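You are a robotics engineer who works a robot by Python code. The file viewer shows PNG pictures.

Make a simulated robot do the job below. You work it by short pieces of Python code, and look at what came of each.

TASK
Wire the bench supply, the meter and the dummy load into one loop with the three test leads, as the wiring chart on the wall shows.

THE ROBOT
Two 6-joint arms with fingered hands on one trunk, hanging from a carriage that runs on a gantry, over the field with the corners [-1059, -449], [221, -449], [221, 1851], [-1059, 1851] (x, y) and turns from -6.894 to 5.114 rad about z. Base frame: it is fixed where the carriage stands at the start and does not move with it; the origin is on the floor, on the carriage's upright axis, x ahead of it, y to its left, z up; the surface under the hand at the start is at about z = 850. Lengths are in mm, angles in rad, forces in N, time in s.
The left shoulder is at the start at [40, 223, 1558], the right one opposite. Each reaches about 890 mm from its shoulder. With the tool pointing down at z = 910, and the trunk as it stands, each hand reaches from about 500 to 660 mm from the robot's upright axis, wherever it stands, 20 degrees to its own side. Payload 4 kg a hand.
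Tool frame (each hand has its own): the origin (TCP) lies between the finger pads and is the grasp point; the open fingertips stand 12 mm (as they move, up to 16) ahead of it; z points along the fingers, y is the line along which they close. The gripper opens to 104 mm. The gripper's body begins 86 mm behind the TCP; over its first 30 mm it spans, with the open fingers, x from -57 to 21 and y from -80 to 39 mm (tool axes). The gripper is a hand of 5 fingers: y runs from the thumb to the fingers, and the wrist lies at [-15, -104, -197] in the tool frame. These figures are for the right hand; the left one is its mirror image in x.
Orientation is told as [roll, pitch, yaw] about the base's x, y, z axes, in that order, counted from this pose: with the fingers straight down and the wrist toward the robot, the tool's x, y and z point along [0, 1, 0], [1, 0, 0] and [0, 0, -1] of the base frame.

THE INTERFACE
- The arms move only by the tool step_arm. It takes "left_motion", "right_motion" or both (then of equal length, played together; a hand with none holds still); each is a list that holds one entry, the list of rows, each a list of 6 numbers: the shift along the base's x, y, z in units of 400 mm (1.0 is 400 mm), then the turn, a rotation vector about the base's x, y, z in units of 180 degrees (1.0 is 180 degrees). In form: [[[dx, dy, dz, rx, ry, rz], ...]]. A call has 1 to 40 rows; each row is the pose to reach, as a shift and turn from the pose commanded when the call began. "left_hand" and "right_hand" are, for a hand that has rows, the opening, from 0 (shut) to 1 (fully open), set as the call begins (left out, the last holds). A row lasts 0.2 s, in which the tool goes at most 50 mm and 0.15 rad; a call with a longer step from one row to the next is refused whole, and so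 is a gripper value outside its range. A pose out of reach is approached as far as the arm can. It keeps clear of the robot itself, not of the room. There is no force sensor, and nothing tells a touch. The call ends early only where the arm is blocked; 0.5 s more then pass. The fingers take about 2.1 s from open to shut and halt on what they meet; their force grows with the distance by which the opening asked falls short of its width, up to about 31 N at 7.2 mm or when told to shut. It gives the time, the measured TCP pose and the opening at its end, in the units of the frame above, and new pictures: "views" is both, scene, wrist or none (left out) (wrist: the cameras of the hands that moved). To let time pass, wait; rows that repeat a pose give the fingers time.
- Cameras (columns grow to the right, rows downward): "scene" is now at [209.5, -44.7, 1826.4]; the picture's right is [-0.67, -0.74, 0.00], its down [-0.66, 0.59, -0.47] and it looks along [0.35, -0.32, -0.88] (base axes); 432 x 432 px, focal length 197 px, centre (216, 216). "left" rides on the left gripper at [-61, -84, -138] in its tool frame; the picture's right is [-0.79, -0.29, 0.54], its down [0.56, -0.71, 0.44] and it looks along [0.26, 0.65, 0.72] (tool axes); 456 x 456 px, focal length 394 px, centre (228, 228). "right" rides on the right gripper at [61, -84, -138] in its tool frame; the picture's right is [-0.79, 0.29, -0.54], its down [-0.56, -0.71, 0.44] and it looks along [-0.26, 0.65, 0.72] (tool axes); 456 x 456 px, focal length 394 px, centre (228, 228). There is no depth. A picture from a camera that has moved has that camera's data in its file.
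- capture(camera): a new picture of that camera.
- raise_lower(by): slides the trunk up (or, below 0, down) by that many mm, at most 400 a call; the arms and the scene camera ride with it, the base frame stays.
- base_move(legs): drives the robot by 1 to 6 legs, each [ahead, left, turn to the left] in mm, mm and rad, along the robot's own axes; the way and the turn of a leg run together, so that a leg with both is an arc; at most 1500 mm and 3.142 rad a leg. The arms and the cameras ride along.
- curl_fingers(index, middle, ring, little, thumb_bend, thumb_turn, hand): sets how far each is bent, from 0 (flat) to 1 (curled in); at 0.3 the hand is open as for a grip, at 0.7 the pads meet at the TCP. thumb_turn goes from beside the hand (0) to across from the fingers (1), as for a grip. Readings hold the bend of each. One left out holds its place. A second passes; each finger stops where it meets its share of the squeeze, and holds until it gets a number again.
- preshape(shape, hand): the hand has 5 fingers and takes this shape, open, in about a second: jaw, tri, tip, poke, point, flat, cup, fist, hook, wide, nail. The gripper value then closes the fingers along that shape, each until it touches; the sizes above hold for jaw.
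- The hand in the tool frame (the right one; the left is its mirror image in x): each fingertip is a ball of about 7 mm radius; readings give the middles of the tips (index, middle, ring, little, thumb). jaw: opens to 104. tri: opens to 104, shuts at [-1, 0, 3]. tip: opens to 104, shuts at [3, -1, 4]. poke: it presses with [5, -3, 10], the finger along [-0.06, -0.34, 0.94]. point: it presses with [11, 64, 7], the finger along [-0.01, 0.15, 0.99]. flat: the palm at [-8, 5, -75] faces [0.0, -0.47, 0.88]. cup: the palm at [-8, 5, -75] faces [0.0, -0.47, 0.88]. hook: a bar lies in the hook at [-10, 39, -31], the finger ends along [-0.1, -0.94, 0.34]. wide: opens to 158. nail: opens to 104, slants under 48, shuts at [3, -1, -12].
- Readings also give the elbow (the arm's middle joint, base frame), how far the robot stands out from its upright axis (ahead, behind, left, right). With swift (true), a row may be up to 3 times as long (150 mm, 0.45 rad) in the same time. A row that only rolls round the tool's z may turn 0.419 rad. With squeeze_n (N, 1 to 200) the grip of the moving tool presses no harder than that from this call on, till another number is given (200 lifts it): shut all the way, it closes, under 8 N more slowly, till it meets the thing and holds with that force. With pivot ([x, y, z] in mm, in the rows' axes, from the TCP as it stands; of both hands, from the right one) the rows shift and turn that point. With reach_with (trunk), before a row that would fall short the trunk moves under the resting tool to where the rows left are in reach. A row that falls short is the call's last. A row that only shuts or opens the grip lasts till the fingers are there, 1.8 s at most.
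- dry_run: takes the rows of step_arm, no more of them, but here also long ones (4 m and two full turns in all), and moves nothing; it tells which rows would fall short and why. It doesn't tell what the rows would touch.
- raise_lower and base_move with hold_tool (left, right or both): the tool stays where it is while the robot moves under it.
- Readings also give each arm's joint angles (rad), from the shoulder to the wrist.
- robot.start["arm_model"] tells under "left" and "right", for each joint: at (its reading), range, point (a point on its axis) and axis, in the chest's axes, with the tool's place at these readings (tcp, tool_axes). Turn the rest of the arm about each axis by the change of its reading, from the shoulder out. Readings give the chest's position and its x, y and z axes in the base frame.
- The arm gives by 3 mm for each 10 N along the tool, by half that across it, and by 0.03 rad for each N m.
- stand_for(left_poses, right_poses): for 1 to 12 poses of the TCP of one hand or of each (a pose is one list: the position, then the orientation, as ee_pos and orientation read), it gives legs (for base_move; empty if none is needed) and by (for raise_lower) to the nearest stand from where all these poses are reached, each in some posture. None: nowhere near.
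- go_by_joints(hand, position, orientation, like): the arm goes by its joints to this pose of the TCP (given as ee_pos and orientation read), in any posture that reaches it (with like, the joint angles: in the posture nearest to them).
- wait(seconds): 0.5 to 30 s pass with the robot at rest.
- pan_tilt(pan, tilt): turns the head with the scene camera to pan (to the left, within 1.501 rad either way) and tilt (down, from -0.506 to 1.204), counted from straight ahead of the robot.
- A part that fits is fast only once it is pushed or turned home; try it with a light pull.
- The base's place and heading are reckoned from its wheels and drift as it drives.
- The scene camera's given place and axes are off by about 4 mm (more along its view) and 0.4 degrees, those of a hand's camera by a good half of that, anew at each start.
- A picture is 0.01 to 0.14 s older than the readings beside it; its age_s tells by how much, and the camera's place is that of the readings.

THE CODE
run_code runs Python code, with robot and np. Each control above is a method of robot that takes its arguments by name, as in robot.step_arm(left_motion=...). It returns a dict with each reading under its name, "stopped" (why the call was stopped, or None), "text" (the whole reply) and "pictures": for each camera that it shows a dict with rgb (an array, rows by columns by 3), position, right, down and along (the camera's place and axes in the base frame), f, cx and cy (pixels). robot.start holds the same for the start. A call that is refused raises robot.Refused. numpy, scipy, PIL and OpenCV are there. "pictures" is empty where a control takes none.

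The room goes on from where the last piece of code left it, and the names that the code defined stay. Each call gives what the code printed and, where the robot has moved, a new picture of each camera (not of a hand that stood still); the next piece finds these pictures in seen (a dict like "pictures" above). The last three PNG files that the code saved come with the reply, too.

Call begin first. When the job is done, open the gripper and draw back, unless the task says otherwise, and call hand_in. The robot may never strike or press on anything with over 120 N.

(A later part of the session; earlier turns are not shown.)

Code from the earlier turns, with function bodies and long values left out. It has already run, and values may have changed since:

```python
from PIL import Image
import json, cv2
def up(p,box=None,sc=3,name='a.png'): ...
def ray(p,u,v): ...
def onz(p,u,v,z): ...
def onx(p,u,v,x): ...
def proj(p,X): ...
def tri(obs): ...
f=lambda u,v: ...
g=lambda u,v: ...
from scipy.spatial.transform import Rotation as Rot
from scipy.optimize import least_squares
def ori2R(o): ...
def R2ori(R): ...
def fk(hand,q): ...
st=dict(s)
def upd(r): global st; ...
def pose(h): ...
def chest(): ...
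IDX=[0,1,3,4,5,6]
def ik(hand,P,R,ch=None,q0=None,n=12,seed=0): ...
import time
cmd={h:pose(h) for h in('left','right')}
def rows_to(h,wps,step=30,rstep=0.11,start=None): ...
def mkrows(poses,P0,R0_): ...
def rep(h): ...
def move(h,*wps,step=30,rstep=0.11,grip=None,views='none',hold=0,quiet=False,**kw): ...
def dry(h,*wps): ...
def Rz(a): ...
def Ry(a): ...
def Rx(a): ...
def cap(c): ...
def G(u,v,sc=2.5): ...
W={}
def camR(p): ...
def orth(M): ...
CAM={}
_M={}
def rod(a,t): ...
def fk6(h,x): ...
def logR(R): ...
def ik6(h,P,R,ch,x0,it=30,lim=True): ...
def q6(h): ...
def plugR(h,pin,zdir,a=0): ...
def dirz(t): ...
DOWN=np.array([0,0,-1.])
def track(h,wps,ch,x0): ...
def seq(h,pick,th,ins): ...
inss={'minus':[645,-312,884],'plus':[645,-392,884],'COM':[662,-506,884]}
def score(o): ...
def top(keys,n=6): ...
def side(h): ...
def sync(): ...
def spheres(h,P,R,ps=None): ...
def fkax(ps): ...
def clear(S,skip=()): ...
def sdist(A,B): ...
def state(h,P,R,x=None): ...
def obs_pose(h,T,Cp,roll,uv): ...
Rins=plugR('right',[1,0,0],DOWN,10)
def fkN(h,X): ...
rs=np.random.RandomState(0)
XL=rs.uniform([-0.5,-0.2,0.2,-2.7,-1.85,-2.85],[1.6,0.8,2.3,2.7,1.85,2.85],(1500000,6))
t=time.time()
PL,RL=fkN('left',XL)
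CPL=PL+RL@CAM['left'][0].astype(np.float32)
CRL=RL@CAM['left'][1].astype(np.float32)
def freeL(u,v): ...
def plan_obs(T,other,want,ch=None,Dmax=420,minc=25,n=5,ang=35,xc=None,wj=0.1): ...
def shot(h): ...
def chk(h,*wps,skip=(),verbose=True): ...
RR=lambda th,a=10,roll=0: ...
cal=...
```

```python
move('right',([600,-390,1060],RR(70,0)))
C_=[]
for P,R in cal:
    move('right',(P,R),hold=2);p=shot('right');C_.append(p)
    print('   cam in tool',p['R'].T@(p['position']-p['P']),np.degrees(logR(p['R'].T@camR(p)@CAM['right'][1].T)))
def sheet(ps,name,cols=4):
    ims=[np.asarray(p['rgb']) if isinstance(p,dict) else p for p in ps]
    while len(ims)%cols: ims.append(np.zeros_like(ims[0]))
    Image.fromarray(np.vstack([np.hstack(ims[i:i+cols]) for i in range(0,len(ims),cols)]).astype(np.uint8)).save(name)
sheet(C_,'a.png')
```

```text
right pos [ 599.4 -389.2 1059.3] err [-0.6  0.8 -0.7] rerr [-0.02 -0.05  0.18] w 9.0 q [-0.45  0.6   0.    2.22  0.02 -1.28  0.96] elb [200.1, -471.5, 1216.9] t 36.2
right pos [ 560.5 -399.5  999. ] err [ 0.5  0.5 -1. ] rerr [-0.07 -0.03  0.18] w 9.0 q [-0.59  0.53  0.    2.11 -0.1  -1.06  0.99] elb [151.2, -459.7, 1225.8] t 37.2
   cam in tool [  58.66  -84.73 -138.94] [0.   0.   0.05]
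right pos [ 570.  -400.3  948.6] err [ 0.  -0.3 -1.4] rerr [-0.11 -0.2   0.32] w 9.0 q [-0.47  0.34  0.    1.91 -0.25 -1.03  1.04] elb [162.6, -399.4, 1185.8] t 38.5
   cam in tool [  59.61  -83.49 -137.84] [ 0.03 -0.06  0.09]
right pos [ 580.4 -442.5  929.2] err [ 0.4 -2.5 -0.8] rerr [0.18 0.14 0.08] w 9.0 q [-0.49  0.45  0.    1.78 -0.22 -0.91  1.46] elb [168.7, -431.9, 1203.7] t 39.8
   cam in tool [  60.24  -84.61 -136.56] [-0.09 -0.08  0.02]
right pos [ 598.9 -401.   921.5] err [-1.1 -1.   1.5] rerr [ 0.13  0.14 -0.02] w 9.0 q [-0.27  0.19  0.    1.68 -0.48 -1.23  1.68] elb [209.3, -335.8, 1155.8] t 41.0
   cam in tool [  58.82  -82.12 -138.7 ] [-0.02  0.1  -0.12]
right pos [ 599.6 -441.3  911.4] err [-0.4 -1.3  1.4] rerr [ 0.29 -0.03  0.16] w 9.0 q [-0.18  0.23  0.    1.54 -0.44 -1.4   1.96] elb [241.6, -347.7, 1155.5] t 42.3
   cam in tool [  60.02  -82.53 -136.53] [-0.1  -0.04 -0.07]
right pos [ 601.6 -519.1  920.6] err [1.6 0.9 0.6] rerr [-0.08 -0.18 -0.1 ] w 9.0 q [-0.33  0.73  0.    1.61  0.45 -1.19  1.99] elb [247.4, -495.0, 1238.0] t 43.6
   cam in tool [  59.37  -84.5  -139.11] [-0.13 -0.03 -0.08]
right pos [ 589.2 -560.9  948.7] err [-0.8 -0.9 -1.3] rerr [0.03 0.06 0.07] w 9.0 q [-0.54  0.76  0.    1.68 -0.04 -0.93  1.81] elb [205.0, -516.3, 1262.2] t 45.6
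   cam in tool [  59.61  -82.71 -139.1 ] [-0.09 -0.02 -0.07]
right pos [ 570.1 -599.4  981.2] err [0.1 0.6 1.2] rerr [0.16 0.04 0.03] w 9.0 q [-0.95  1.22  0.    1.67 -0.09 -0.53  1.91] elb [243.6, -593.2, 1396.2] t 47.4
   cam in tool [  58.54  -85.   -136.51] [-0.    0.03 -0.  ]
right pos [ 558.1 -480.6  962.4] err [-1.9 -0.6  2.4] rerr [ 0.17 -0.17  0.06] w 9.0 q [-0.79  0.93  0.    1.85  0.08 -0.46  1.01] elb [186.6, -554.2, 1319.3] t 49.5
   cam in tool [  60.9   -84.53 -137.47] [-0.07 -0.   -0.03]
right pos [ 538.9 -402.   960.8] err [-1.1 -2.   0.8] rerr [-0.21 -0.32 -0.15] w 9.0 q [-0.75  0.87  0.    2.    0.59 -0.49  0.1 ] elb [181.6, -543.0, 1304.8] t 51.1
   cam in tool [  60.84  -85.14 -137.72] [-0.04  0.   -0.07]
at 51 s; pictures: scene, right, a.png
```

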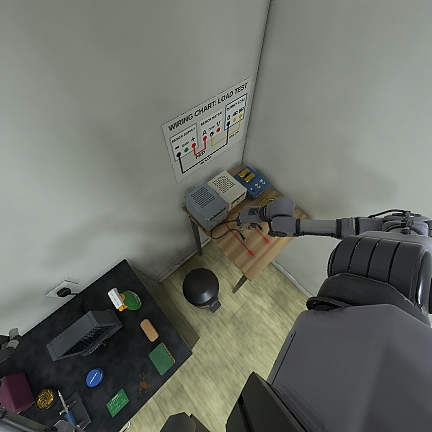

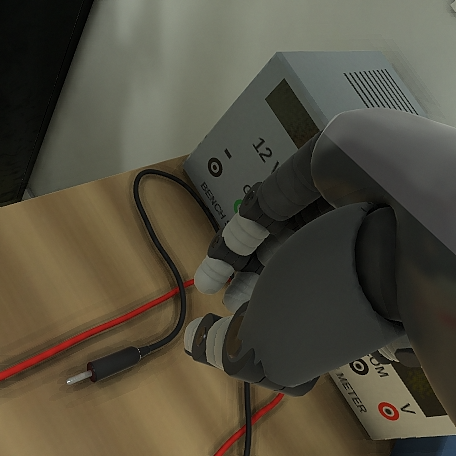

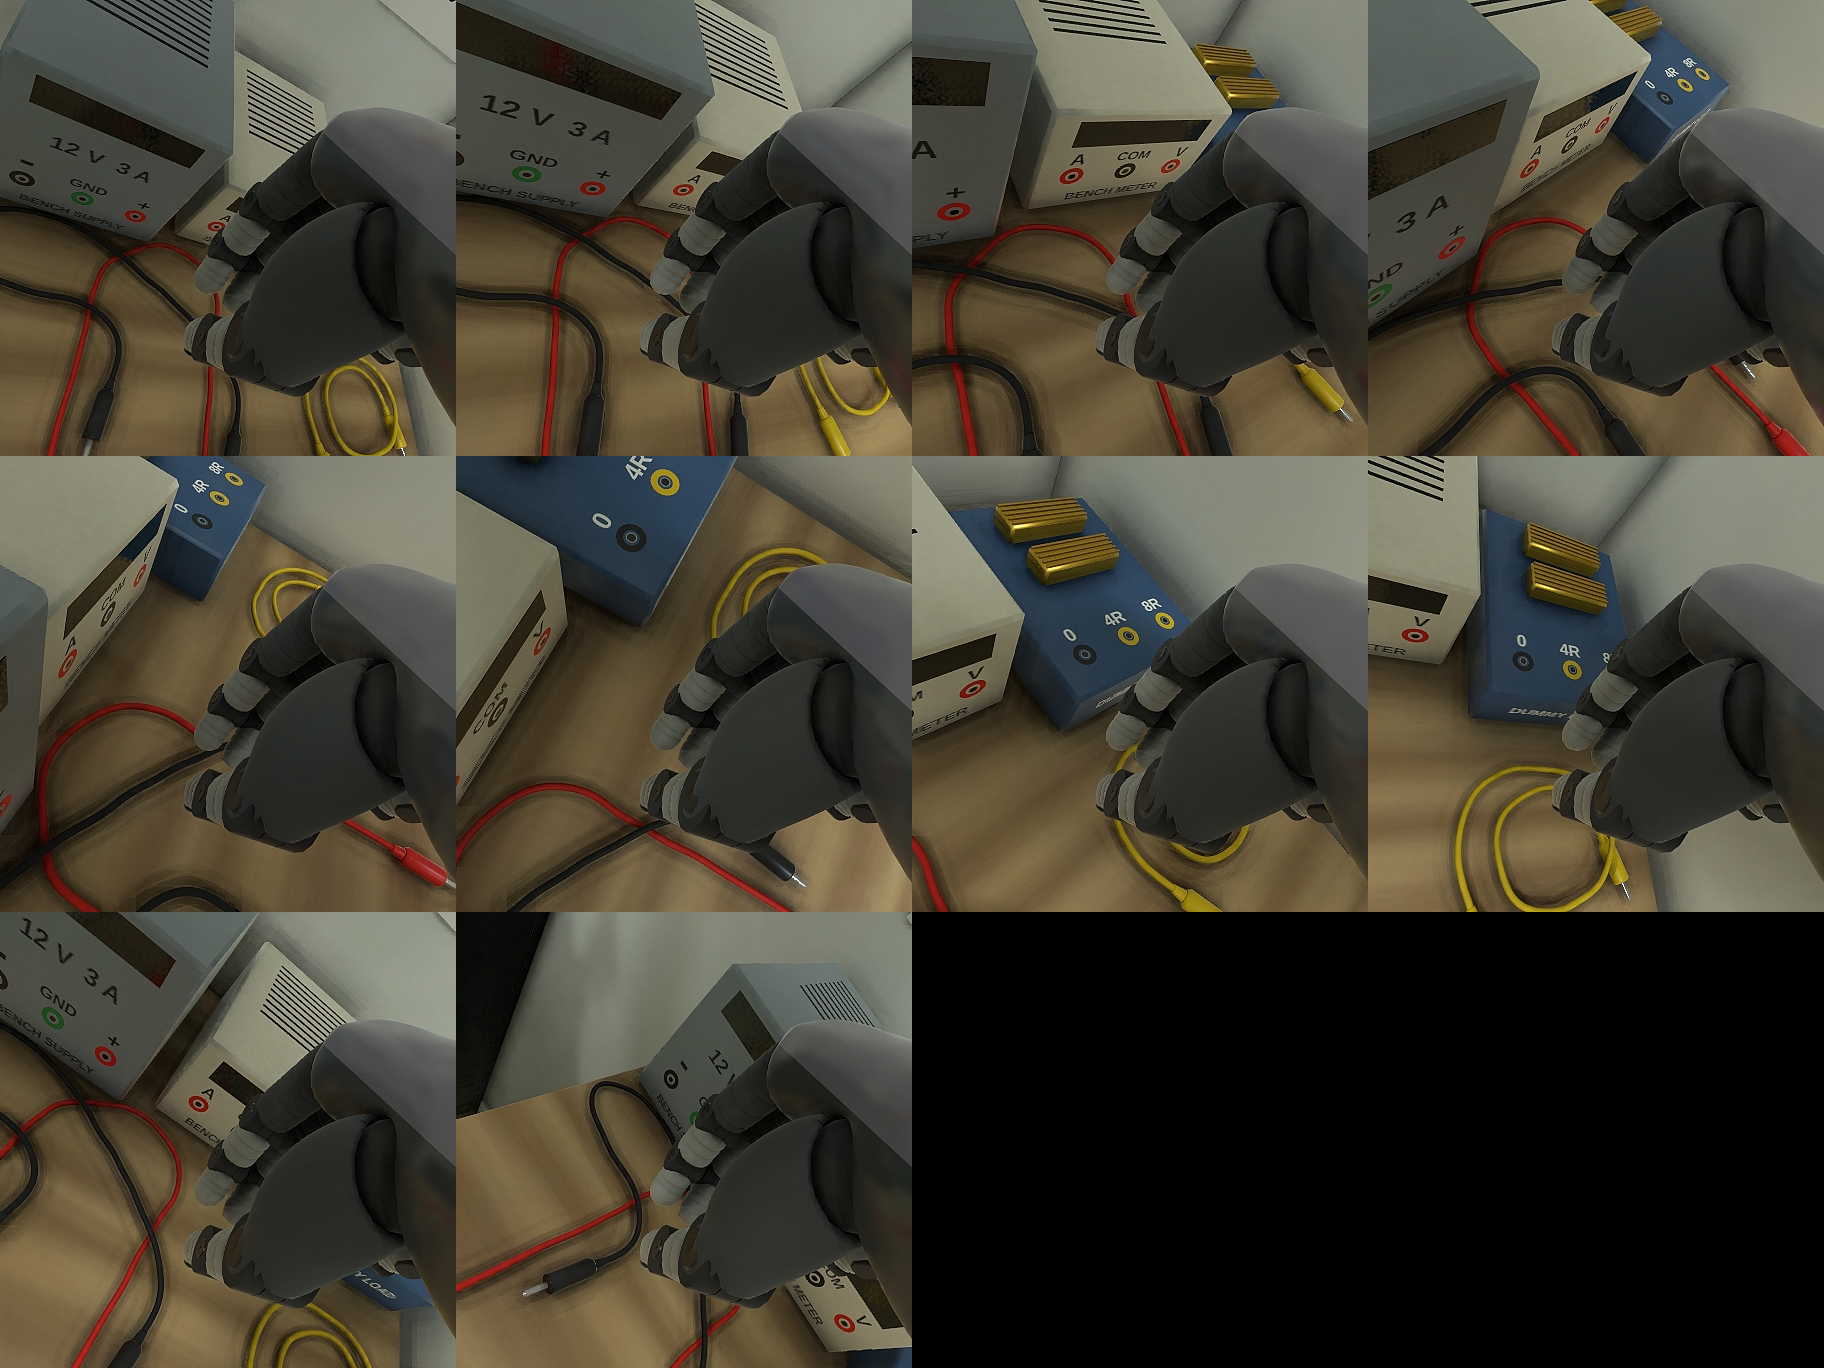

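```python
from scipy.optimize import minimize
from scipy.ndimage import map_coordinates
JN=['minus','gnd','plus','A','COM','V','0','4R','8R']
J={n:W[n].copy() for n in JN}
def jax(n): return (np.array([0,-1.,0]),np.array([0,0,-1.])) if n not in('0','4R','8R') else (np.array([0,-1.,0]),np.array([-1.,0,0]))
def projN(p,X):
    d=X-p['position'];z=d@p['along']
    return np.stack([p['cx']+p['f']*(d@p['right'])/z,p['cy']+p['f']*(d@p['down'])/z],-1)
def samp(p,X,order=1):
    uv=projN(p,X)-0.5
    im=np.asarray(p['rgb']).astype(float)
    return np.stack([map_coordinates(im[...,k],[uv[...,1],uv[...,0]],order=order,mode='constant',cval=0) for k in range(3)],-1)
def rect(p,c,e1,e2,half=15,res=0.2,order=1):
    g=np.arange(-half,half+1e-6,res);a,b=np.meshgrid(g,g)
    return samp(p,c+a[...,None]*e1+b[...,None]*e2,order)
def ringfit(p,n,c=None,search=8):
    c=J[n] if c is None else c;e1,e2=jax(n);res=0.25;half=search+12
    im=rect(p,c,e1,e2,half,res)
    rr=np.arange(0.5,8.6,0.5);th=np.arange(0,2*np.pi,np.pi/20)
    dx=rr[:,None]*np.cos(th);dy=rr[:,None]*np.sin(th)
    def sc(o):
        v=np.stack([map_coordinates(im[...,k],[(o[1]+dy+half)/res,(o[0]+dx+half)/res],order=1) for k in range(3)],-1)
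        w=rr[:,None,None];m=(v*w).sum((0,1))/(w.sum()*len(th))
        tot=(w*(v-m)**2).sum();wi=(w*(v-v.mean(1,keepdims=True))**2).sum()
        return wi/(tot+2e4)+2e4/(tot+2e4)
    g=np.arange(-search,search+.1,1.0);best=min(((sc((a,b)),a,b) for a in g for b in g))
    r=minimize(sc,best[1:],method='Nelder-Mead',options=dict(xatol=0.01,fatol=1e-5,initial_simplex=np.array(best[1:])+[[0,0],[.5,0],[0,.5]]))
    X=c+r.x[0]*e1+r.x[1]*e2
    return projN(p,X),r.fun,X
def detect(ps,search=9,thr=0.45):
    obs=[];tiles=[]
    for i,p in enumerate(ps):
        for n in JN:
            d=J[n]-p['position']
            if d@p['along']<30: continue
            uv=projN(p,J[n])
            if not(5<uv[0]<451 and 5<uv[1]<451): continue
            uv,f_,X=ringfit(p,n,search=search)
            if f_<thr:
                obs.append((i,n,uv,f_))
                t=rect(p,X,*jax(n),12,0.25,3).clip(0,255).astype(np.uint8).copy();cv2.circle(t,(48,48),1,(255,255,0),-1);cv2.putText(t,f'{i}{n} {f_:.2f}',(1,10),0,0.35,(255,255,255));tiles.append(t)
    return obs,tiles
t=time.time();obsC,tiles=detect(C_);print(time.time()-t,len(obsC));sheet(tiles,'a.png',10)
```

```text
17.94310998916626 34
at 51 s; pictures: a.png
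```

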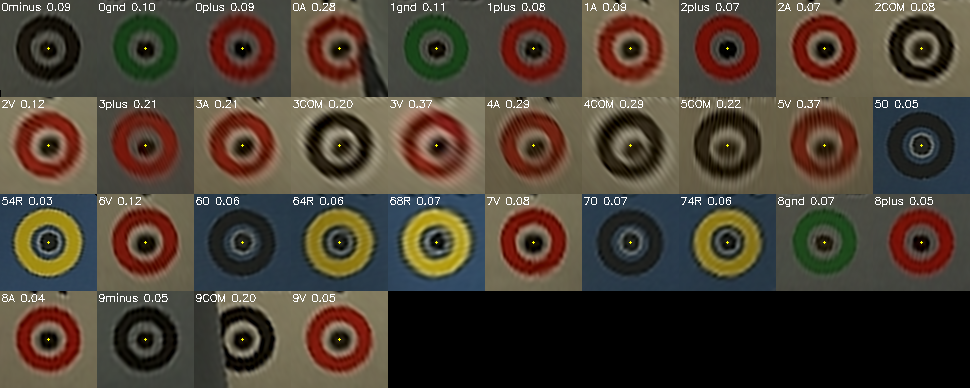

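```python
CAMN={'right':(np.array([61,-84,-138.]),CAM['right'][1].copy()),'left':(np.array([-61,-84,-138.]),CAM['left'][1].copy())}
# tool pose estimates per view
Rm=Rot.from_matrix([p['R'].T@camR(p) for p in C_]).mean().as_matrix();CAMN['right']=(np.mean([p['R'].T@(p['position']-p['P']) for p in C_],0),Rm);print(CAMN['right'][0])
def toolest(p):
    cp,cR=CAMN[p['h']];R2_=orth(camR(p))@cR.T;P2=p['position']-R2_@cp
    return (p['P']+P2)/2,orth(p['R']+R2_)
for p in C_:
    P,R=toolest(p);c,C=p['ch'];pf,Rf,_,_=fk6('right',p['q'][IDX])
    print(P-p['cmd'][0],np.degrees(logR(R@p['cmd'][1].T)),'| fk',C@pf+c-p['cmd'][0],c)
def mkcam(P,R,cam):
    cR=R@cam[1];return dict(position=P+R@cam[0],right=cR[:,0],down=cR[:,1],along=cR[:,2],f=394.2,cx=228.,cy=228.)
def expR(v): 
    a=np.linalg.norm(v);return np.eye(3) if a<1e-12 else rod(np.array(v)/a,a)
def BA(ps,obs,wc=0.5,sp=0.6,sr=0.1):
    N=len(ps);T=[]
    for p in ps:
        P,R=toolest(p);T.append(((1-wc)*P+wc*p['cmd'][0],orth((1-wc)*R+wc*p['cmd'][1])))
    def un(x):
        cam=(CAMN['right'][0]+x[:3],expR(np.radians(x[3:6]))@CAMN['right'][1]);JJ={n:J[n]+x[6+3*i:9+3*i] for i,n in enumerate(JN)}
        d=x[33:].reshape(N,6);return cam,JJ,d
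    def res(x):
        cam,JJ,d=un(x);cs=[mkcam(T[i][0]+d[i,:3],expR(np.radians(d[i,3:]))@T[i][1],cam) for i in range(N)]
        e=[(projN(cs[i],JJ[n])-uv)/(0.1+f_) for i,n,uv,f_ in obs]
        ex=[]
        for a,b,c_ in(('minus','gnd','plus'),('A','COM','V'),('0','4R','8R')):
            ex+=list((JJ[a]+JJ[c_]-2*JJ[b])/0.1)+[(JJ[a][2]-JJ[c_][2])/0.2]
        return np.r_[np.concatenate(e),x[:3]/2,x[3:6]/0.25,(d[:,:3]/sp).ravel(),(d[:,3:]/sr).ravel(),ex]
    r=least_squares(res,np.zeros(33+6*N));cam,JJ,d=un(r.x)
    cov=np.linalg.inv(r.jac.T@r.jac)
    print('cost',2*r.cost,'n',len(obs)*2,'cam',r.x[:6],'+-',np.sqrt(np.diag(cov))[:6]);print(d)
    for n in JN: print(n,JJ[n])
    return cam,JJ,d
for wc in(0,0.5,1): cam,JJ,d=BA(C_,obsC,wc)
```

```text
[  59.66  -83.94 -137.85]
[-0.16  0.16 -0.5 ] [-0.06 -0.01  0.14] | fk [-0.35 -0.2   0.3 ] [ 167.5  -51.6 1491. ]
[-0.03 -0.48 -1.44] [-0.11 -0.15  0.26] | fk [-0.84 -1.01 -0.14] [ 167.4  -51.7 1491. ]
[ 0.37 -2.09 -1.34] [0.14 0.16 0.05] | fk [-0.4  -2.47 -0.12] [ 167.3  -51.7 1491. ]
[-1.05 -1.96  1.8 ] [0.16 0.09 0.03] | fk [-1.11 -1.96  2.75] [ 167.2  -51.9 1491. ]
[-0.12 -2.08  0.82] [ 0.26 -0.01  0.18] | fk [ 0.14 -2.41  1.96] [ 167.3  -51.6 1491. ]
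[1.35 0.76 1.27] [-0.12 -0.18 -0.07] | fk [ 1.12 -0.64  2.65] [ 167.3  -51.3 1491. ]
[-0.56 -1.55 -0.65] [0.01 0.05 0.08] | fk [-0.39 -1.84  0.98] [ 167.4  -51.7 1491. ]
[-0.69  0.45  0.48] [0.19 0.05 0.02] | fk [-0.16  0.1   0.86] [ 167.5  -51.8 1488. ]
[-2.18  0.03  2.22] [ 0.17 -0.18  0.06] | fk [-1.34 -1.61  2.27] [ 167.6  -51.9 1488. ]
[-1.93 -1.74  0.72] [-0.21 -0.31 -0.13] | fk [-0.51 -1.97  1.42] [ 167.6  -51.9 1488.1]
cost 13.343855795691262 n 68 cam [-1.84  1.13  0.4  -0.16 -0.06  0.17] +- [0.72 0.67 1.38 0.14 0.13 0.15]
[[-0.2   0.12 -0.3   0.01  0.03  0.01]
 [-0.21 -0.21  0.27 -0.01 -0.01 -0.03]
 [-0.73  0.1   0.21 -0.03  0.   -0.02]
 [ 0.16 -0.27 -0.05  0.02  0.   -0.  ]
 [ 0.14  0.1  -0.06  0.01  0.    0.  ]
 [-0.05 -0.11  0.11 -0.02 -0.    0.02]
 [ 0.53  0.45  0.2   0.02 -0.03 -0.01]
 [ 0.02 -0.29 -0.1  -0.01  0.   -0.01]
 [ 0.05 -0.68 -0.23 -0.06  0.01 -0.02]
 [ 0.29  0.79 -0.05  0.07 -0.    0.04]]
minus [ 666.61 -315.13  887.93]
gnd [ 665.83 -355.12  887.93]
plus [ 665.05 -395.12  887.92]
A [ 680.01 -467.19  887.7 ]
COM [ 679.96 -507.3   887.71]
V [ 679.9  -547.41  887.71]
0 [ 667.03 -615.56  899.85]
4R [ 666.99 -655.6   899.85]
8R [ 666.94 -695.65  899.86]
cost 14.532230334950762 n 68 cam [-1.53  0.9   0.7  -0.08 -0.01  0.12] +- [0.72 0.67 1.38 0.14 0.13 0.15]
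[[ 0.06  0.62 -0.43  0.04  0.02  0.03]
 [-0.05  0.25 -0.13 -0.02  0.    0.04]
 [-0.57 -0.5  -0.71  0.02  0.05 -0.02]
 [-0.29 -0.54  0.19  0.    0.   -0.07]
 [-0.01  0.   -0.08  0.01  0.   -0.  ]
 [ 0.48  0.34  0.41 -0.03 -0.02  0.  ]
 [ 0.17 -0.08 -0.14  0.02  0.    0.01]
 [ 0.02 -0.07 -0.03  0.   -0.   -0.01]
 [-0.01 -0.34  0.43 -0.01 -0.03 -0.01]
 [ 0.2   0.32  0.48  0.02 -0.04  0.  ]]
minus [ 667.6  -313.87  886.25]
gnd [ 666.73 -354.03  886.27]
plus [ 665.87 -394.18  886.3 ]
A [ 680.64 -466.36  886.36]
COM [ 680.61 -506.59  886.37]
V [ 680.58 -546.81  886.37]
0 [ 667.65 -615.16  898.66]
4R [ 667.61 -655.27  898.66]
8R [ 667.57 -695.4   898.67]
cost 52.56728971854062 n 68 cam [-1.22  0.67  0.99  0.    0.03  0.08] +- [0.72 0.67 1.38 0.14 0.13 0.15]
[[ 0.31  1.12 -0.56  0.07  0.01  0.05]
 [ 0.1   0.72 -0.52 -0.02  0.01  0.12]
 [-0.41 -1.1  -1.63  0.06  0.1  -0.03]
 [-0.73 -0.8   0.43 -0.01 -0.   -0.13]
 [-0.16 -0.09 -0.1   0.01  0.01 -0.01]
 [ 1.01  0.78  0.72 -0.03 -0.05 -0.01]
 [-0.18 -0.62 -0.48  0.01  0.03  0.02]
 [ 0.01  0.14  0.04  0.02 -0.01 -0.  ]
 [-0.07 -0.    1.09  0.03 -0.06  0.01]
 [ 0.12 -0.15  1.02 -0.03 -0.07 -0.03]]
minus [ 668.59 -312.61  884.58]
gnd [ 667.64 -352.93  884.62]
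plus [ 666.68 -393.24  884.67]
A [ 681.27 -465.54  885.03]
COM [ 681.26 -505.89  885.04]
V [ 681.25 -546.22  885.03]
0 [ 668.25 -614.75  897.48]
4R [ 668.22 -654.94  897.48]
8R [ 668.18 -695.15  897.49]
at 51 s; pictures: none, as the robot has not moved
```

```python
cam,JJ,d=BA(C_,obsC,0.25);CAMR=cam;J.update(JJ)
def cal_(p):
    """picture with the calibrated camera"""
    if p['h']!='right': return p
    P,R=toolest(p);P=0.75*P+0.25*p['cmd'][0];R=orth(0.75*R+0.25*p['cmd'][1])
    q=dict(p);q.update(mkcam(P,R,CAMR));q['Pe']=P;q['Re']=R;return q
CC=[]
for i,p in enumerate(C_):
    q=cal_(p);q['Pe']=q['Pe']+d[i,:3];q['Re']=expR(np.radians(d[i,3:]))@q['Re'];q.update(mkcam(q['Pe'],q['Re'],CAMR));CC.append(q)
def zoom(p,c,half=40,sc=8,marks=(),lines=()):
    u0=int(round(c[0]))-half;v0=int(round(c[1]))-half
    im=Image.fromarray(np.asarray(p['rgb']).astype(np.uint8)).crop((u0,v0,u0+2*half,v0+2*half)).resize((2*half*sc,2*half*sc),Image.BICUBIC)
    a=(255*(np.asarray(im)/255.)**0.7).astype(np.uint8).copy()
    for k in range(-(-u0//10)*10,u0+2*half,10):
        x=(k-u0)*sc;cv2.line(a,(x,0),(x,8),(255,255,255));cv2.putText(a,str(k),(x+2,20),0,0.4,(255,255,255))
    for k in range(-(-v0//10)*10,v0+2*half,10):
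        y=(k-v0)*sc;cv2.line(a,(0,y),(8,y),(255,255,255));cv2.putText(a,str(k),(10,y+4),0,0.4,(255,255,255))
    T=lambda m:(int(round((m[0]-u0)*sc*16)),int(round((m[1]-v0)*sc*16)))
    for m in marks: cv2.circle(a,T(m),32,(0,255,255),-1,cv2.LINE_AA,4)
    for L in lines:
        for m0,m1 in zip(L[:-1],L[1:]): cv2.line(a,T(m0),T(m1),(0,255,0),1,cv2.LINE_AA,4)
    return a
chk('right',([525,-400,930],RR(165,10)),([535,-400,900],RR(165,10)))
move('right',([545,-405,930],RR(140,10)),hold=2);pa=cal_(shot('right'))
move('right',([545,-410,900],RR(165,10)),hold=2);pb=cal_(shot('right'))
c0=[520,-396,857]
sheet([zoom(p,projN(p,np.array(c0)),60,5) for p in(CC[0],CC[9],pa,pb)],'a.png',2)
```

```text
cost 9.317845604143258 n 68 cam [-1.68  1.02  0.55 -0.12 -0.04  0.15] +- [0.72 0.67 1.38 0.14 0.13 0.15]
[[-0.07  0.37 -0.36  0.03  0.02  0.02]
 [-0.13  0.02  0.07 -0.01 -0.    0.01]
 [-0.65 -0.2  -0.25 -0.01  0.03 -0.02]
 [-0.06 -0.41  0.07  0.01  0.   -0.04]
 [ 0.07  0.05 -0.07  0.01  0.   -0.  ]
 [ 0.21  0.11  0.26 -0.02 -0.01  0.01]
 [ 0.35  0.19  0.03  0.02 -0.01  0.  ]
 [ 0.02 -0.18 -0.06 -0.    0.   -0.01]
 [ 0.02 -0.51  0.1  -0.03 -0.01 -0.01]
 [ 0.25  0.55  0.22  0.05 -0.02  0.02]]
minus [ 667.1  -314.5   887.09]
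gnd [ 666.28 -354.58  887.1 ]
plus [ 665.46 -394.65  887.11]
A [ 680.33 -466.77  887.03]
COM [ 680.29 -506.95  887.04]
V [ 680.24 -547.11  887.04]
0 [ 667.34 -615.36  899.26]
4R [ 667.3  -655.44  899.26]
8R [ 667.26 -695.52  899.26]
chk (53.3, 'supply', 1) margin 0.43 other 492 q2min 0.75 [-0.26  0.75  1.54  1.45 -1.21 -1.29]
right pos [ 541.7 -406.   929.8] err [-3.3 -1.  -0.2] rerr [ 0.14 -0.01 -0.15] w 9.0 q [-0.49  0.92  0.    1.75  1.49 -0.77 -0.82] elb [239.5, -542.2, 1289.5] t 52.4
right pos [ 542.5 -410.6  899.1] err [-2.5 -0.6 -0.9] rerr [ 0.04  0.14 -0.06] w 9.0 q [-0.22  0.76  0.    1.49  1.47 -1.24 -1.32] elb [278.3, -496.8, 1238.4] t 53.9
at 54 s; pictures: scene, right, a.png
```

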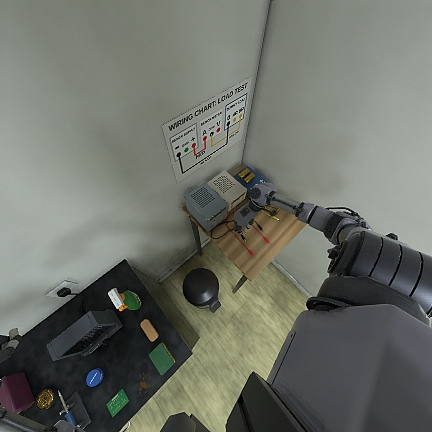

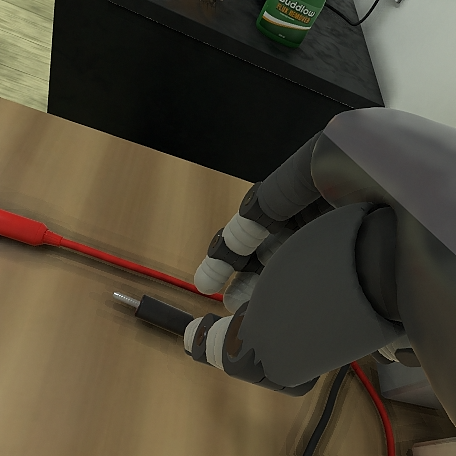

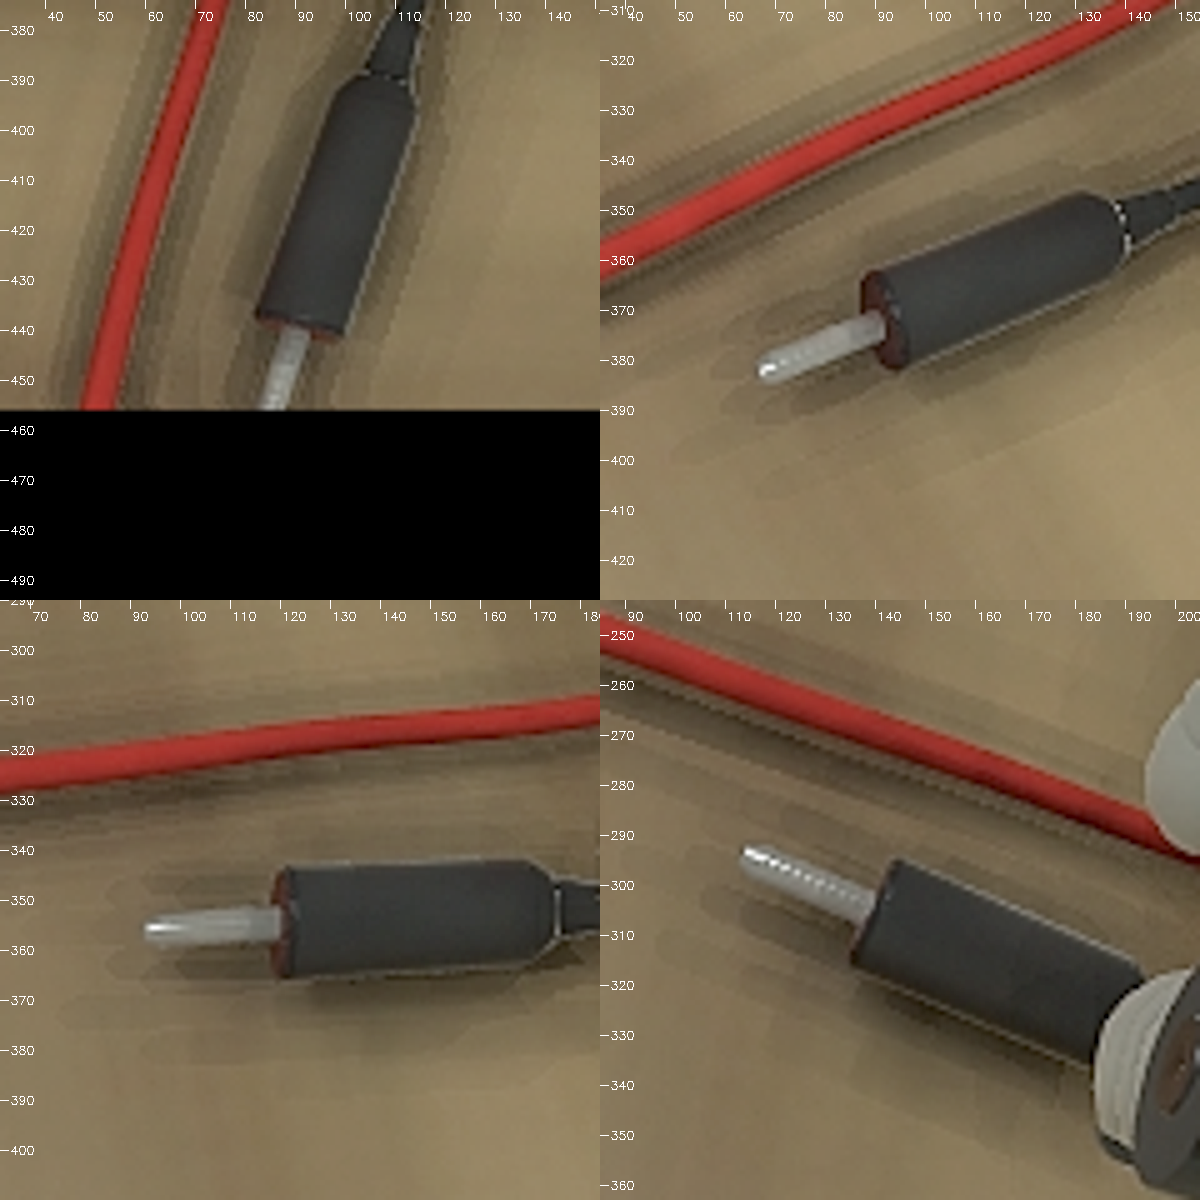

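```python
tip,e=tri([(CC[9],66.3,382.8),(pa,92.7,356.1),(pb,111.8,293.7)]);print(tip,e)
fr,e=tri([(CC[0],91.2,438.3),(CC[9],91.6,372.3),(pa,120.3,354.6),(pb,138.5,305.2)]);print(fr,e)
nk,e=tri([(CC[0],108.3,389.5),(CC[9],139.5,353.5),(pa,175,352.3)]);print(nk,e)
print(np.linalg.norm(tip-fr),np.linalg.norm(fr-nk),np.degrees(np.arctan2(*(tip-nk)[[1,0]])))
print('dia',np.linalg.norm(np.cross(ray(pa,140,342.8)[1],ray(pa,140.8,364.8)[1]))*np.linalg.norm((fr*.6+nk*.4)-pa['position']))
print('pin',np.linalg.norm(np.cross(ray(pa,108,351.8)[1],ray(pa,108.3,358.9)[1]))*np.linalg.norm((fr*.6+tip*.4)-pa['position']))
print('red cable',onz(pb,196,294,853),onz(pb,140,272,853))
print(pb['Pe'])
```

```text
[ 503.46 -394.    854.81] [array([0.1, 0.5]), array([-1.1, -0.2]), array([1.2, 0.2])]
[ 517.65 -397.04  855.05] [array([-0.3,  0.3]), array([0.2, 0.7]), array([-0.6, -0.2]), array([1.1, 0.1])]
[ 547.66 -403.62  855.45] [array([ 0.6, -1. ]), array([-0.3,  0.5]), array([-0.8, -0.5])]
14.511000141488374 30.722023711855698 167.72794393236683
dia 11.693852375289978
pin 3.6592881796484047
red cable [ 547.46 -382.41  853.  ] [ 514.69 -377.3   853.  ]
[ 542.55 -410.63  899.32]
at 54 s; pictures: none, as the robot has not moved
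```

```python
def est(h):
    """averaged estimate of the tool pose from the reading and the joint angles"""
    P,R=pose(h);c,C=chest();pf,Rf,_,_=fk6(h,q6(h));return P,R
def plugdraw(p,fr,dv):
    dv=np.array(dv,float);dv/=np.linalg.norm(dv);n=np.cross(dv,fr-p['position']);n/=np.linalg.norm(n)
    prof=[(15,0),(14.4,1.4),(13,2),(0,2),(0,6),(-27,6),(-30,3.5)]
    return [[projN(p,fr+dv*a+n*b*sg) for a,b in prof] for sg in(1,-1)]
def tipsW(p): return np.array(st[p['h']+'_fingertips'])@p['Re'].T+p['Pe']
A_=12;th=167.7;dv=dirz(th);Rg=RR(th,A_);yv=Rg[:,1]
Pg=fr-16.5*dv;Pg[2]=862.3
print(Pg,yv)
bias=pb['Pe']-cmd['right'][0];print(bias)
move('right',(Pg-bias*[1,1,0]-3*yv+[0,0,16],Rg),grip=0.215,hold=3,step=15)
p=cal_(shot('right'));print(p['Pe']-Pg,st['right_fingertips'])
Image.fromarray(zoom(p,(180,305),75,6,marks=[projN(p,t) for t in tipsW(p)[[0,1,4]]],lines=plugdraw(p,fr,dv))).save('a.png')
```

```text
[ 533.77 -400.55  862.3 ] [0.21 0.98 0.  ]
[-2.45 -0.63 -0.68]
right pos [ 535.9 -405.3  878.4] err [ 0.32 -2.45  0.1 ] rerr [ 0.04 -0.09 -0.18] w 21.2 q [-0.16  0.68  0.    1.39  1.41 -1.31 -1.4 ] elb [285.1, -478.2, 1219.7] t 54.9
[ 1.06 -3.96 15.81] [[7.2, 18.6, 4.6], [-9.9, 18.0, 4.3], [-26.6, -6.9, -55.0], [-41.7, -10.2, -61.9], [-0.1, -19.4, 2.0]]
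at 55 s; pictures: scene, right, a.png
```

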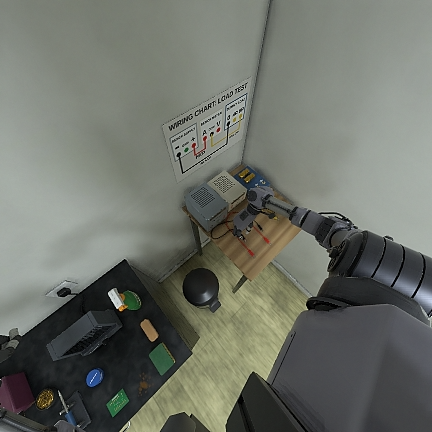

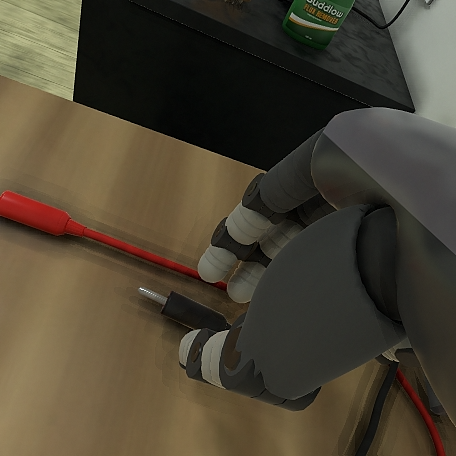

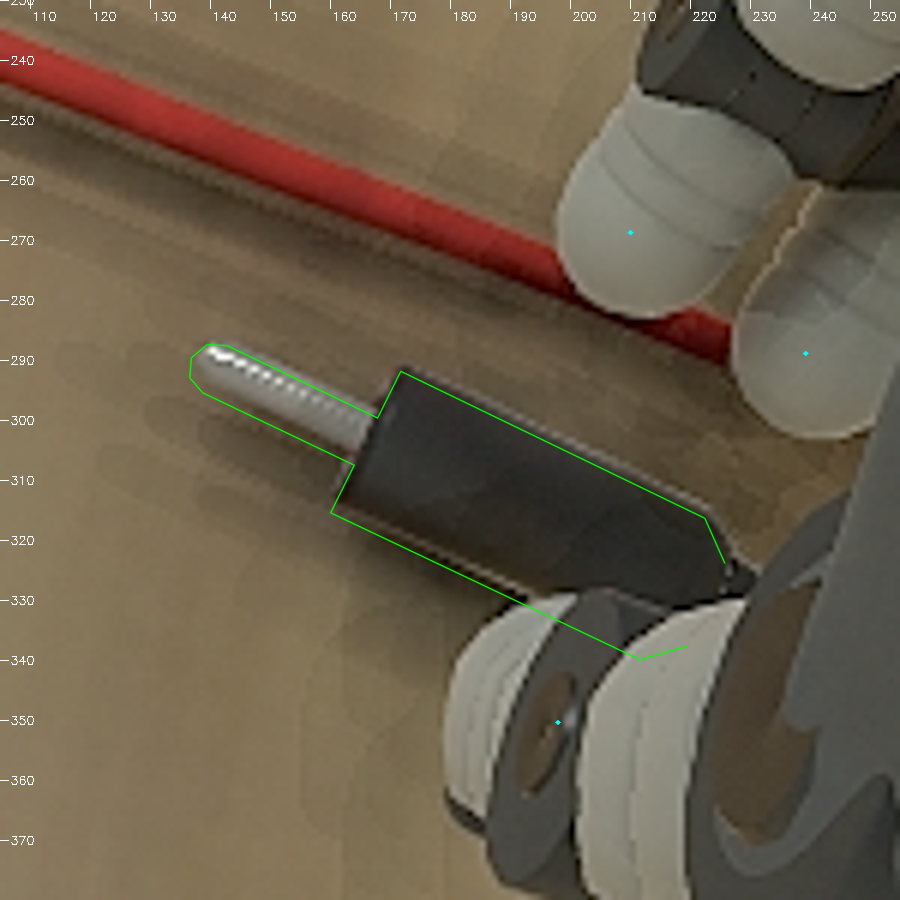

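```python
P0=cmd['right'][0].copy()
move('right',(P0+1.0*dv+[0,0,-13.5],Rg),step=5,hold=1)
move('right',(P0+1.0*dv+4*yv+[0,0,-14.5],Rg),(P0+1.0*dv+3.5*yv+[0,0,-16],Rg),step=2,hold=2)
p=cal_(shot('right'));print(p['Pe']-Pg,st['right_fingertips'])
z1=zoom(p,(190,305),60,6,marks=[projN(p,t) for t in tipsW(p)[[0,1,4]]],lines=plugdraw(p,fr,dv));p_pre=p
Image.fromarray(z1).save('a.png')
```

```text
right pos [ 532.5 -403.1  865.8] err [-2.11 -0.46  1.  ] rerr [ 0.04 -0.09 -0.18] w 21.2 q [-0.14  0.65  0.    1.35  1.39 -1.31 -1.43] elb [288.7, -467.2, 1212.3] t 55.9
right pos [ 535.3 -398.9  864.2] err [-0.05  0.32  1.9 ] rerr [ 0.09 -0.11 -0.18] w 21.3 q [-0.13  0.64  0.    1.34  1.38 -1.31 -1.43] elb [290.9, -465.8, 1210.9] t 57.3
[0.76 1.1  1.29] [[7.2, 18.6, 4.6], [-9.4, 17.6, 2.9], [-26.6, -6.9, -55.0], [-41.7, -10.2, -61.9], [-0.1, -19.4, 2.0]]
at 57 s; pictures: scene, right, a.png
```

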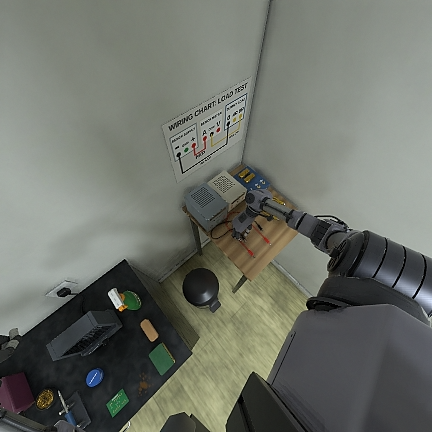

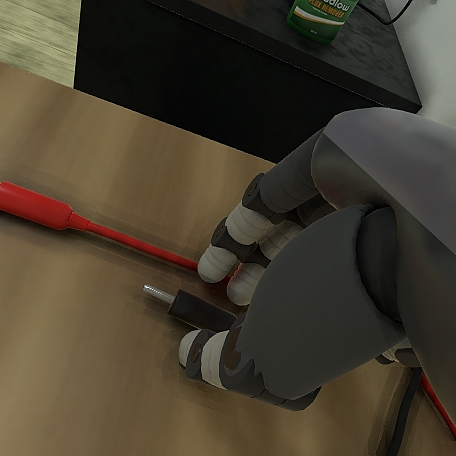

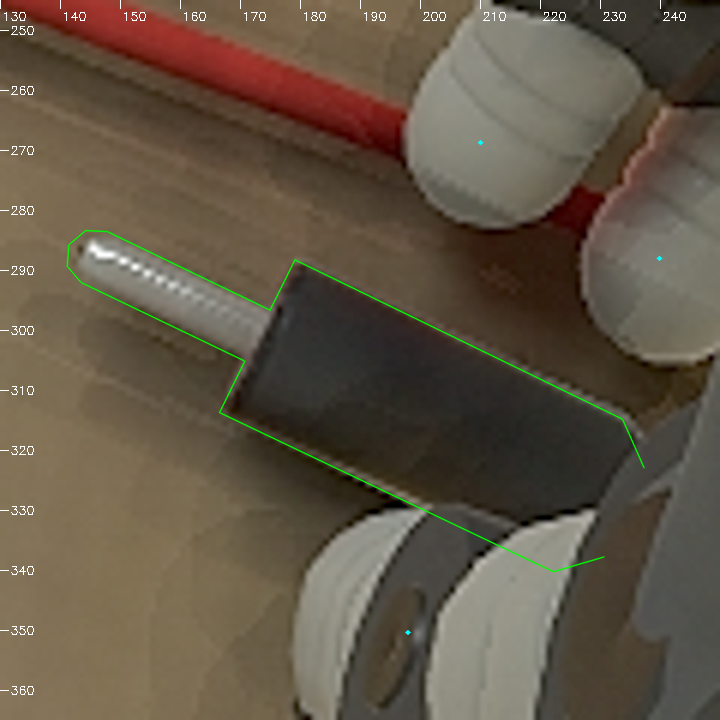

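```python
move('right',(cmd['right'][0]-1.0*yv+[0,0,-0.7],Rg),hold=1)
move('right',cmd['right'],grip=0.0,squeeze_n=12,hold=4);print(st['right_fingertips'])
p1=cal_(shot('right'))
move('right',cmd['right'],grip=0.0,squeeze_n=25,hold=3);print(st['right_fingertips'])
p2=cal_(shot('right'))
move('right',(cmd['right'][0]+[0,0,25],Rg),step=6,hold=2);print(st['right_fingertips'])
p3=cal_(shot('right'))
sheet([zoom(p,(190,305),60,5,marks=[projN(p,t) for t in tipsW(p)[[0,1,4]]],lines=plugdraw(p1,fr,dv)) for p in(p1,p2,p3)],'a.png',3)
```

```text
right pos [ 534.5 -399.3  863.1] err [-0.64  0.9   1.5 ] rerr [ 0.24 -0.25 -0.12] w 21.8 q [-0.14  0.65  0.    1.34  1.38 -1.31 -1.43] elb [288.8, -463.4, 1209.4] t 57.8
right pos [ 534.4 -399.7  863.6] err [-0.74  0.5   2.  ] rerr [ 0.24 -0.25 -0.18] w 8.1 q [-0.13  0.64  0.    1.34  1.38 -1.31 -1.43] elb [288.8, -464.2, 1214.7] t 59.8
[[5.6, 9.3, 3.5], [-10.1, 10.9, 3.3], [-27.7, -6.4, -60.6], [-42.6, -9.8, -67.7], [0.1, -11.0, 2.9]]
right pos [ 534.4 -399.8  863.5] err [-0.74  0.4   1.9 ] rerr [ 0.14 -0.17 -0.18] w 8.5 q [-0.13  0.64  0.    1.34  1.38 -1.31 -1.43] elb [288.8, -464.2, 1214.7] t 60.7
[[5.6, 9.3, 3.5], [-10.1, 10.9, 3.3], [-26.0, -6.2, -58.7], [-42.3, -8.2, -65.3], [-0.4, -10.0, 3.2]]
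right pos [ 532.2 -401.2  887. ] err [-2.94 -1.    0.4 ] rerr [-0.07 -0.07 -0.12] w 0.0 q [-0.2   0.7   0.    1.45  1.43 -1.3  -1.35] elb [280.7, -486.2, 1224.8] t 62.6
[[6.2, 5.6, 3.8], [-10.2, 2.1, 2.1], [-25.7, -7.3, -61.2], [-42.1, -10.2, -65.5], [0.0, -0.6, 0.9]]
at 63 s; pictures: scene, right, a.png
```

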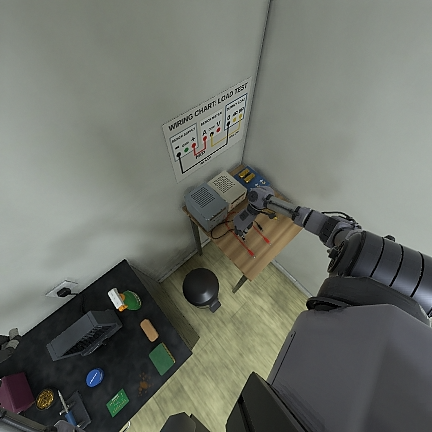

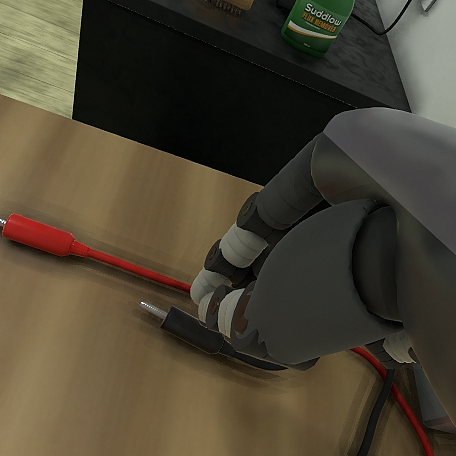

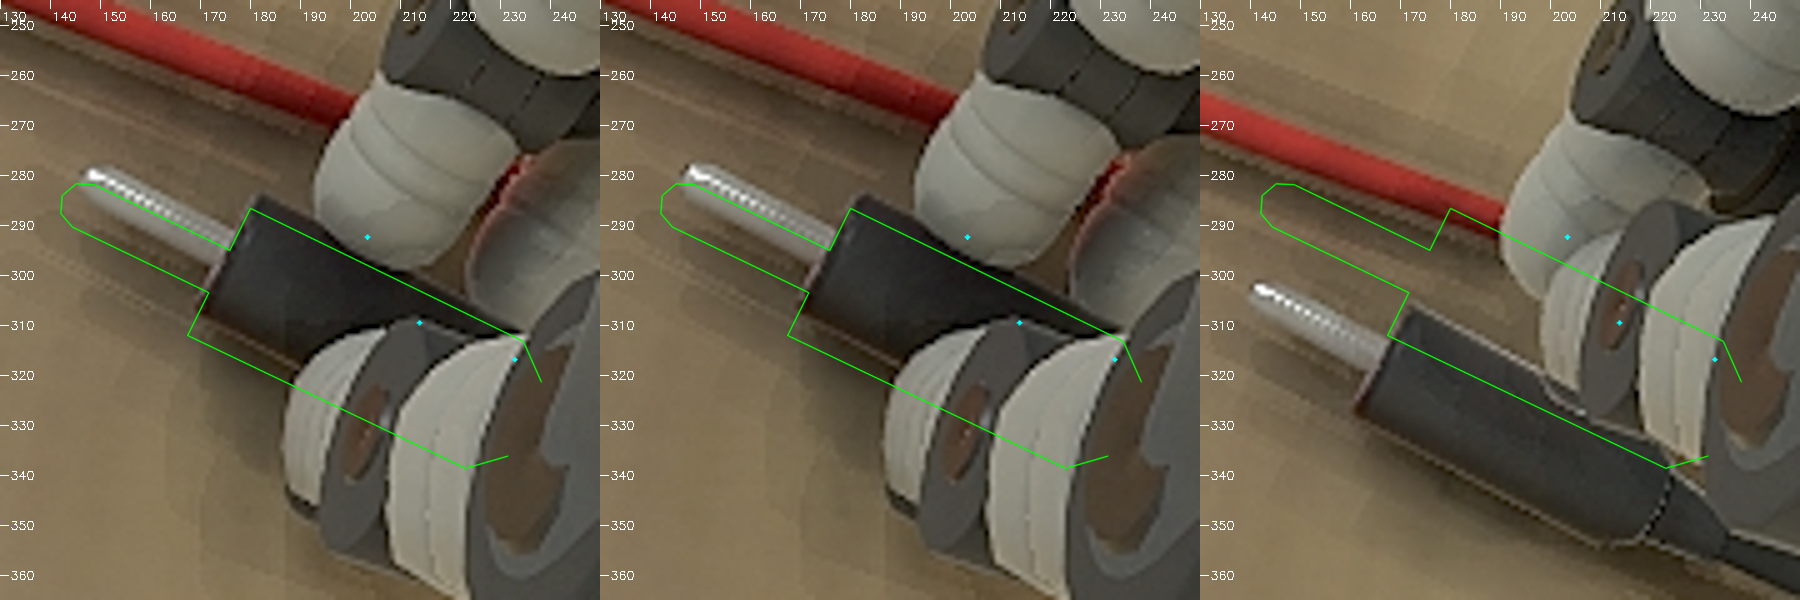

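```python
move('right',(cmd['right'][0]+[0,0,50],Rg),grip=0.3)
upd(robot.preshape(shape='tip',hand='right'))
for g_ in(0.22,0.16,0.12,0.09):
    move('right',cmd['right'],grip=g_,hold=2,quiet=True);print(g_,st['right_gripper_width'],st['right_fingertips'])
n_=np.array([6.1,26,0.4]);n_/=np.linalg.norm(n_);x_=np.cross(n_,[0,0,1.]);x_/=np.linalg.norm(x_);Gm=np.array([x_,n_,np.cross(x_,n_)]).T;Gc=np.array([3.1,-1.4,3.3])
def GP(c,pin,zdir=DOWN,a=25):
    R=plugR('right',pin,zdir,a)@Gm.T;return np.array(c,float)-R@Gc,R
for a in(25,35):
  for roll in(0,15,30):
    zd=Rx(roll)@DOWN
    for nm in('minus','plus','COM'):
        P,R=GP(J[nm]-[16,0,0],[1,0,0],zd,a)
        o,S=state('right',P,R,np.array([0.3,0,1.2,-0.7,-1.4,1.8]));print(a,roll,nm,o and (o[0],round(o[2],2)),clear(S),'cam',(P+R@CAMR[0]-J[nm]).round())
```

```text
right pos [ 532.8 -401.   937. ] err [-2.34 -0.8   0.4 ] rerr [-0.13 -0.06 -0.12] w 27.9 q [-0.29  0.85  0.    1.64  1.53 -1.25 -1.22] elb [271.1, -521.0, 1260.8] t 63.5
0.22 22.2 [[7.4, 16.6, 4.0], [-9.4, -3.8, -47.2], [-26.5, -7.7, -54.8], [-42.2, -9.9, -61.6], [0.1, -19.3, 2.4]]
0.16 18.0 [[6.6, 13.5, 4.4], [-9.4, -3.8, -47.2], [-26.5, -7.7, -54.8], [-42.2, -9.9, -61.6], [-0.7, -16.2, 3.0]]
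0.12 12.7 [[7.1, 13.2, 4.4], [-9.4, -3.8, -47.2], [-26.5, -7.7, -54.8], [-42.2, -9.9, -61.6], [-0.3, -14.1, 3.6]]
0.09 9.2 [[6.2, 11.4, 3.9], [-9.4, -3.8, -47.2], [-26.5, -7.7, -54.8], [-41.7, -9.8, -60.9], [0.4, -12.7, 3.0]]
25 0 minus (array([-0.02, -0.08,  1.31, -0.79, -1.29,  2.38]), np.float64(0.33)) (4.5, 'supply', 7) cam [-10.  69. 157.]
25 0 plus (array([-0.07,  0.1 ,  1.36, -0.61, -1.26,  2.35]), np.float64(0.5)) (6.1, 'supply', 7) cam [-10.  69. 157.]
25 0 COM (array([-0.06,  0.34,  1.27, -0.37, -1.16,  2.34]), np.float64(0.66)) (9.3, 'meter', 7) cam [-10.  69. 157.]
25 15 minus (array([-0.06,  0.02,  1.48, -0.43, -1.3 ,  2.28]), np.float64(0.42)) (4.5, 'supply', 7) cam [-10.  26. 169.]
25 15 plus (array([-0.11,  0.21,  1.5 , -0.23, -1.27,  2.28]), np.float64(0.62)) (6.7, 'supply', 7) cam [-10.  26. 169.]
25 15 COM (array([-0.11,  0.47,  1.36,  0.03, -1.14,  2.25]), np.float64(0.75)) (9.3, 'meter', 7) cam [-10.  26. 169.]
25 30 minus (array([-0.1 ,  0.15,  1.58, -0.03, -1.3 ,  2.25]), np.float64(0.55)) (4.5, 'supply', 7) cam [-10. -19. 170.]
25 30 plus (array([-0.15,  0.36,  1.56,  0.18, -1.23,  2.26]), np.float64(0.74)) (8.3, 'supply', 7) cam [-10. -19. 170.]
25 30 COM (array([-0.13,  0.6 ,  1.37,  0.45, -1.08,  2.16]), np.float64(0.84)) (9.3, 'meter', 7) cam [-10. -19. 170.]
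35 0 minus (array([-0.1 , -0.08,  1.32, -0.9 , -1.13,  2.57]), np.float64(0.32)) (9.7, 'supply', 7) cam [-37.  69. 156.]
35 0 plus (array([-0.14,  0.1 ,  1.36, -0.72, -1.1 ,  2.54]), np.float64(0.46)) (11.3, 'supply', 7) cam [-37.  69. 156.]
35 0 COM (array([-0.14,  0.34,  1.27, -0.48, -0.99,  2.54]), np.float64(0.46)) (14.5, 'meter', 7) cam [-37.  69. 156.]
35 15 minus (array([-0.14, -0.  ,  1.49, -0.53, -1.12,  2.45]), np.float64(0.4)) (9.7, 'supply', 7) cam [-37.  26. 168.]
35 15 plus (array([-0.19,  0.19,  1.5 , -0.33, -1.09,  2.45]), np.float64(0.55)) (11.7, 'supply', 7) cam [-37.  26. 168.]
35 15 COM (array([-0.19,  0.45,  1.38, -0.07, -0.96,  2.44]), np.float64(0.56)) (14.5, 'meter', 7) cam [-37.  26. 168.]
35 30 minus (array([-0.18,  0.11,  1.59, -0.14, -1.12,  2.39]), np.float64(0.51)) (9.7, 'supply', 7) cam [-37. -18. 169.]
35 30 plus (array([-0.23,  0.33,  1.58,  0.07, -1.05,  2.41]), np.float64(0.59)) (12.8, 'supply', 7) cam [-37. -18. 169.]
35 30 COM (array([-0.22,  0.58,  1.41,  0.36, -0.9 ,  2.34]), np.float64(0.66)) (13.1, 'table', 0) cam [-37. -18. 169.]
at 70 s; pictures: scene, right
```

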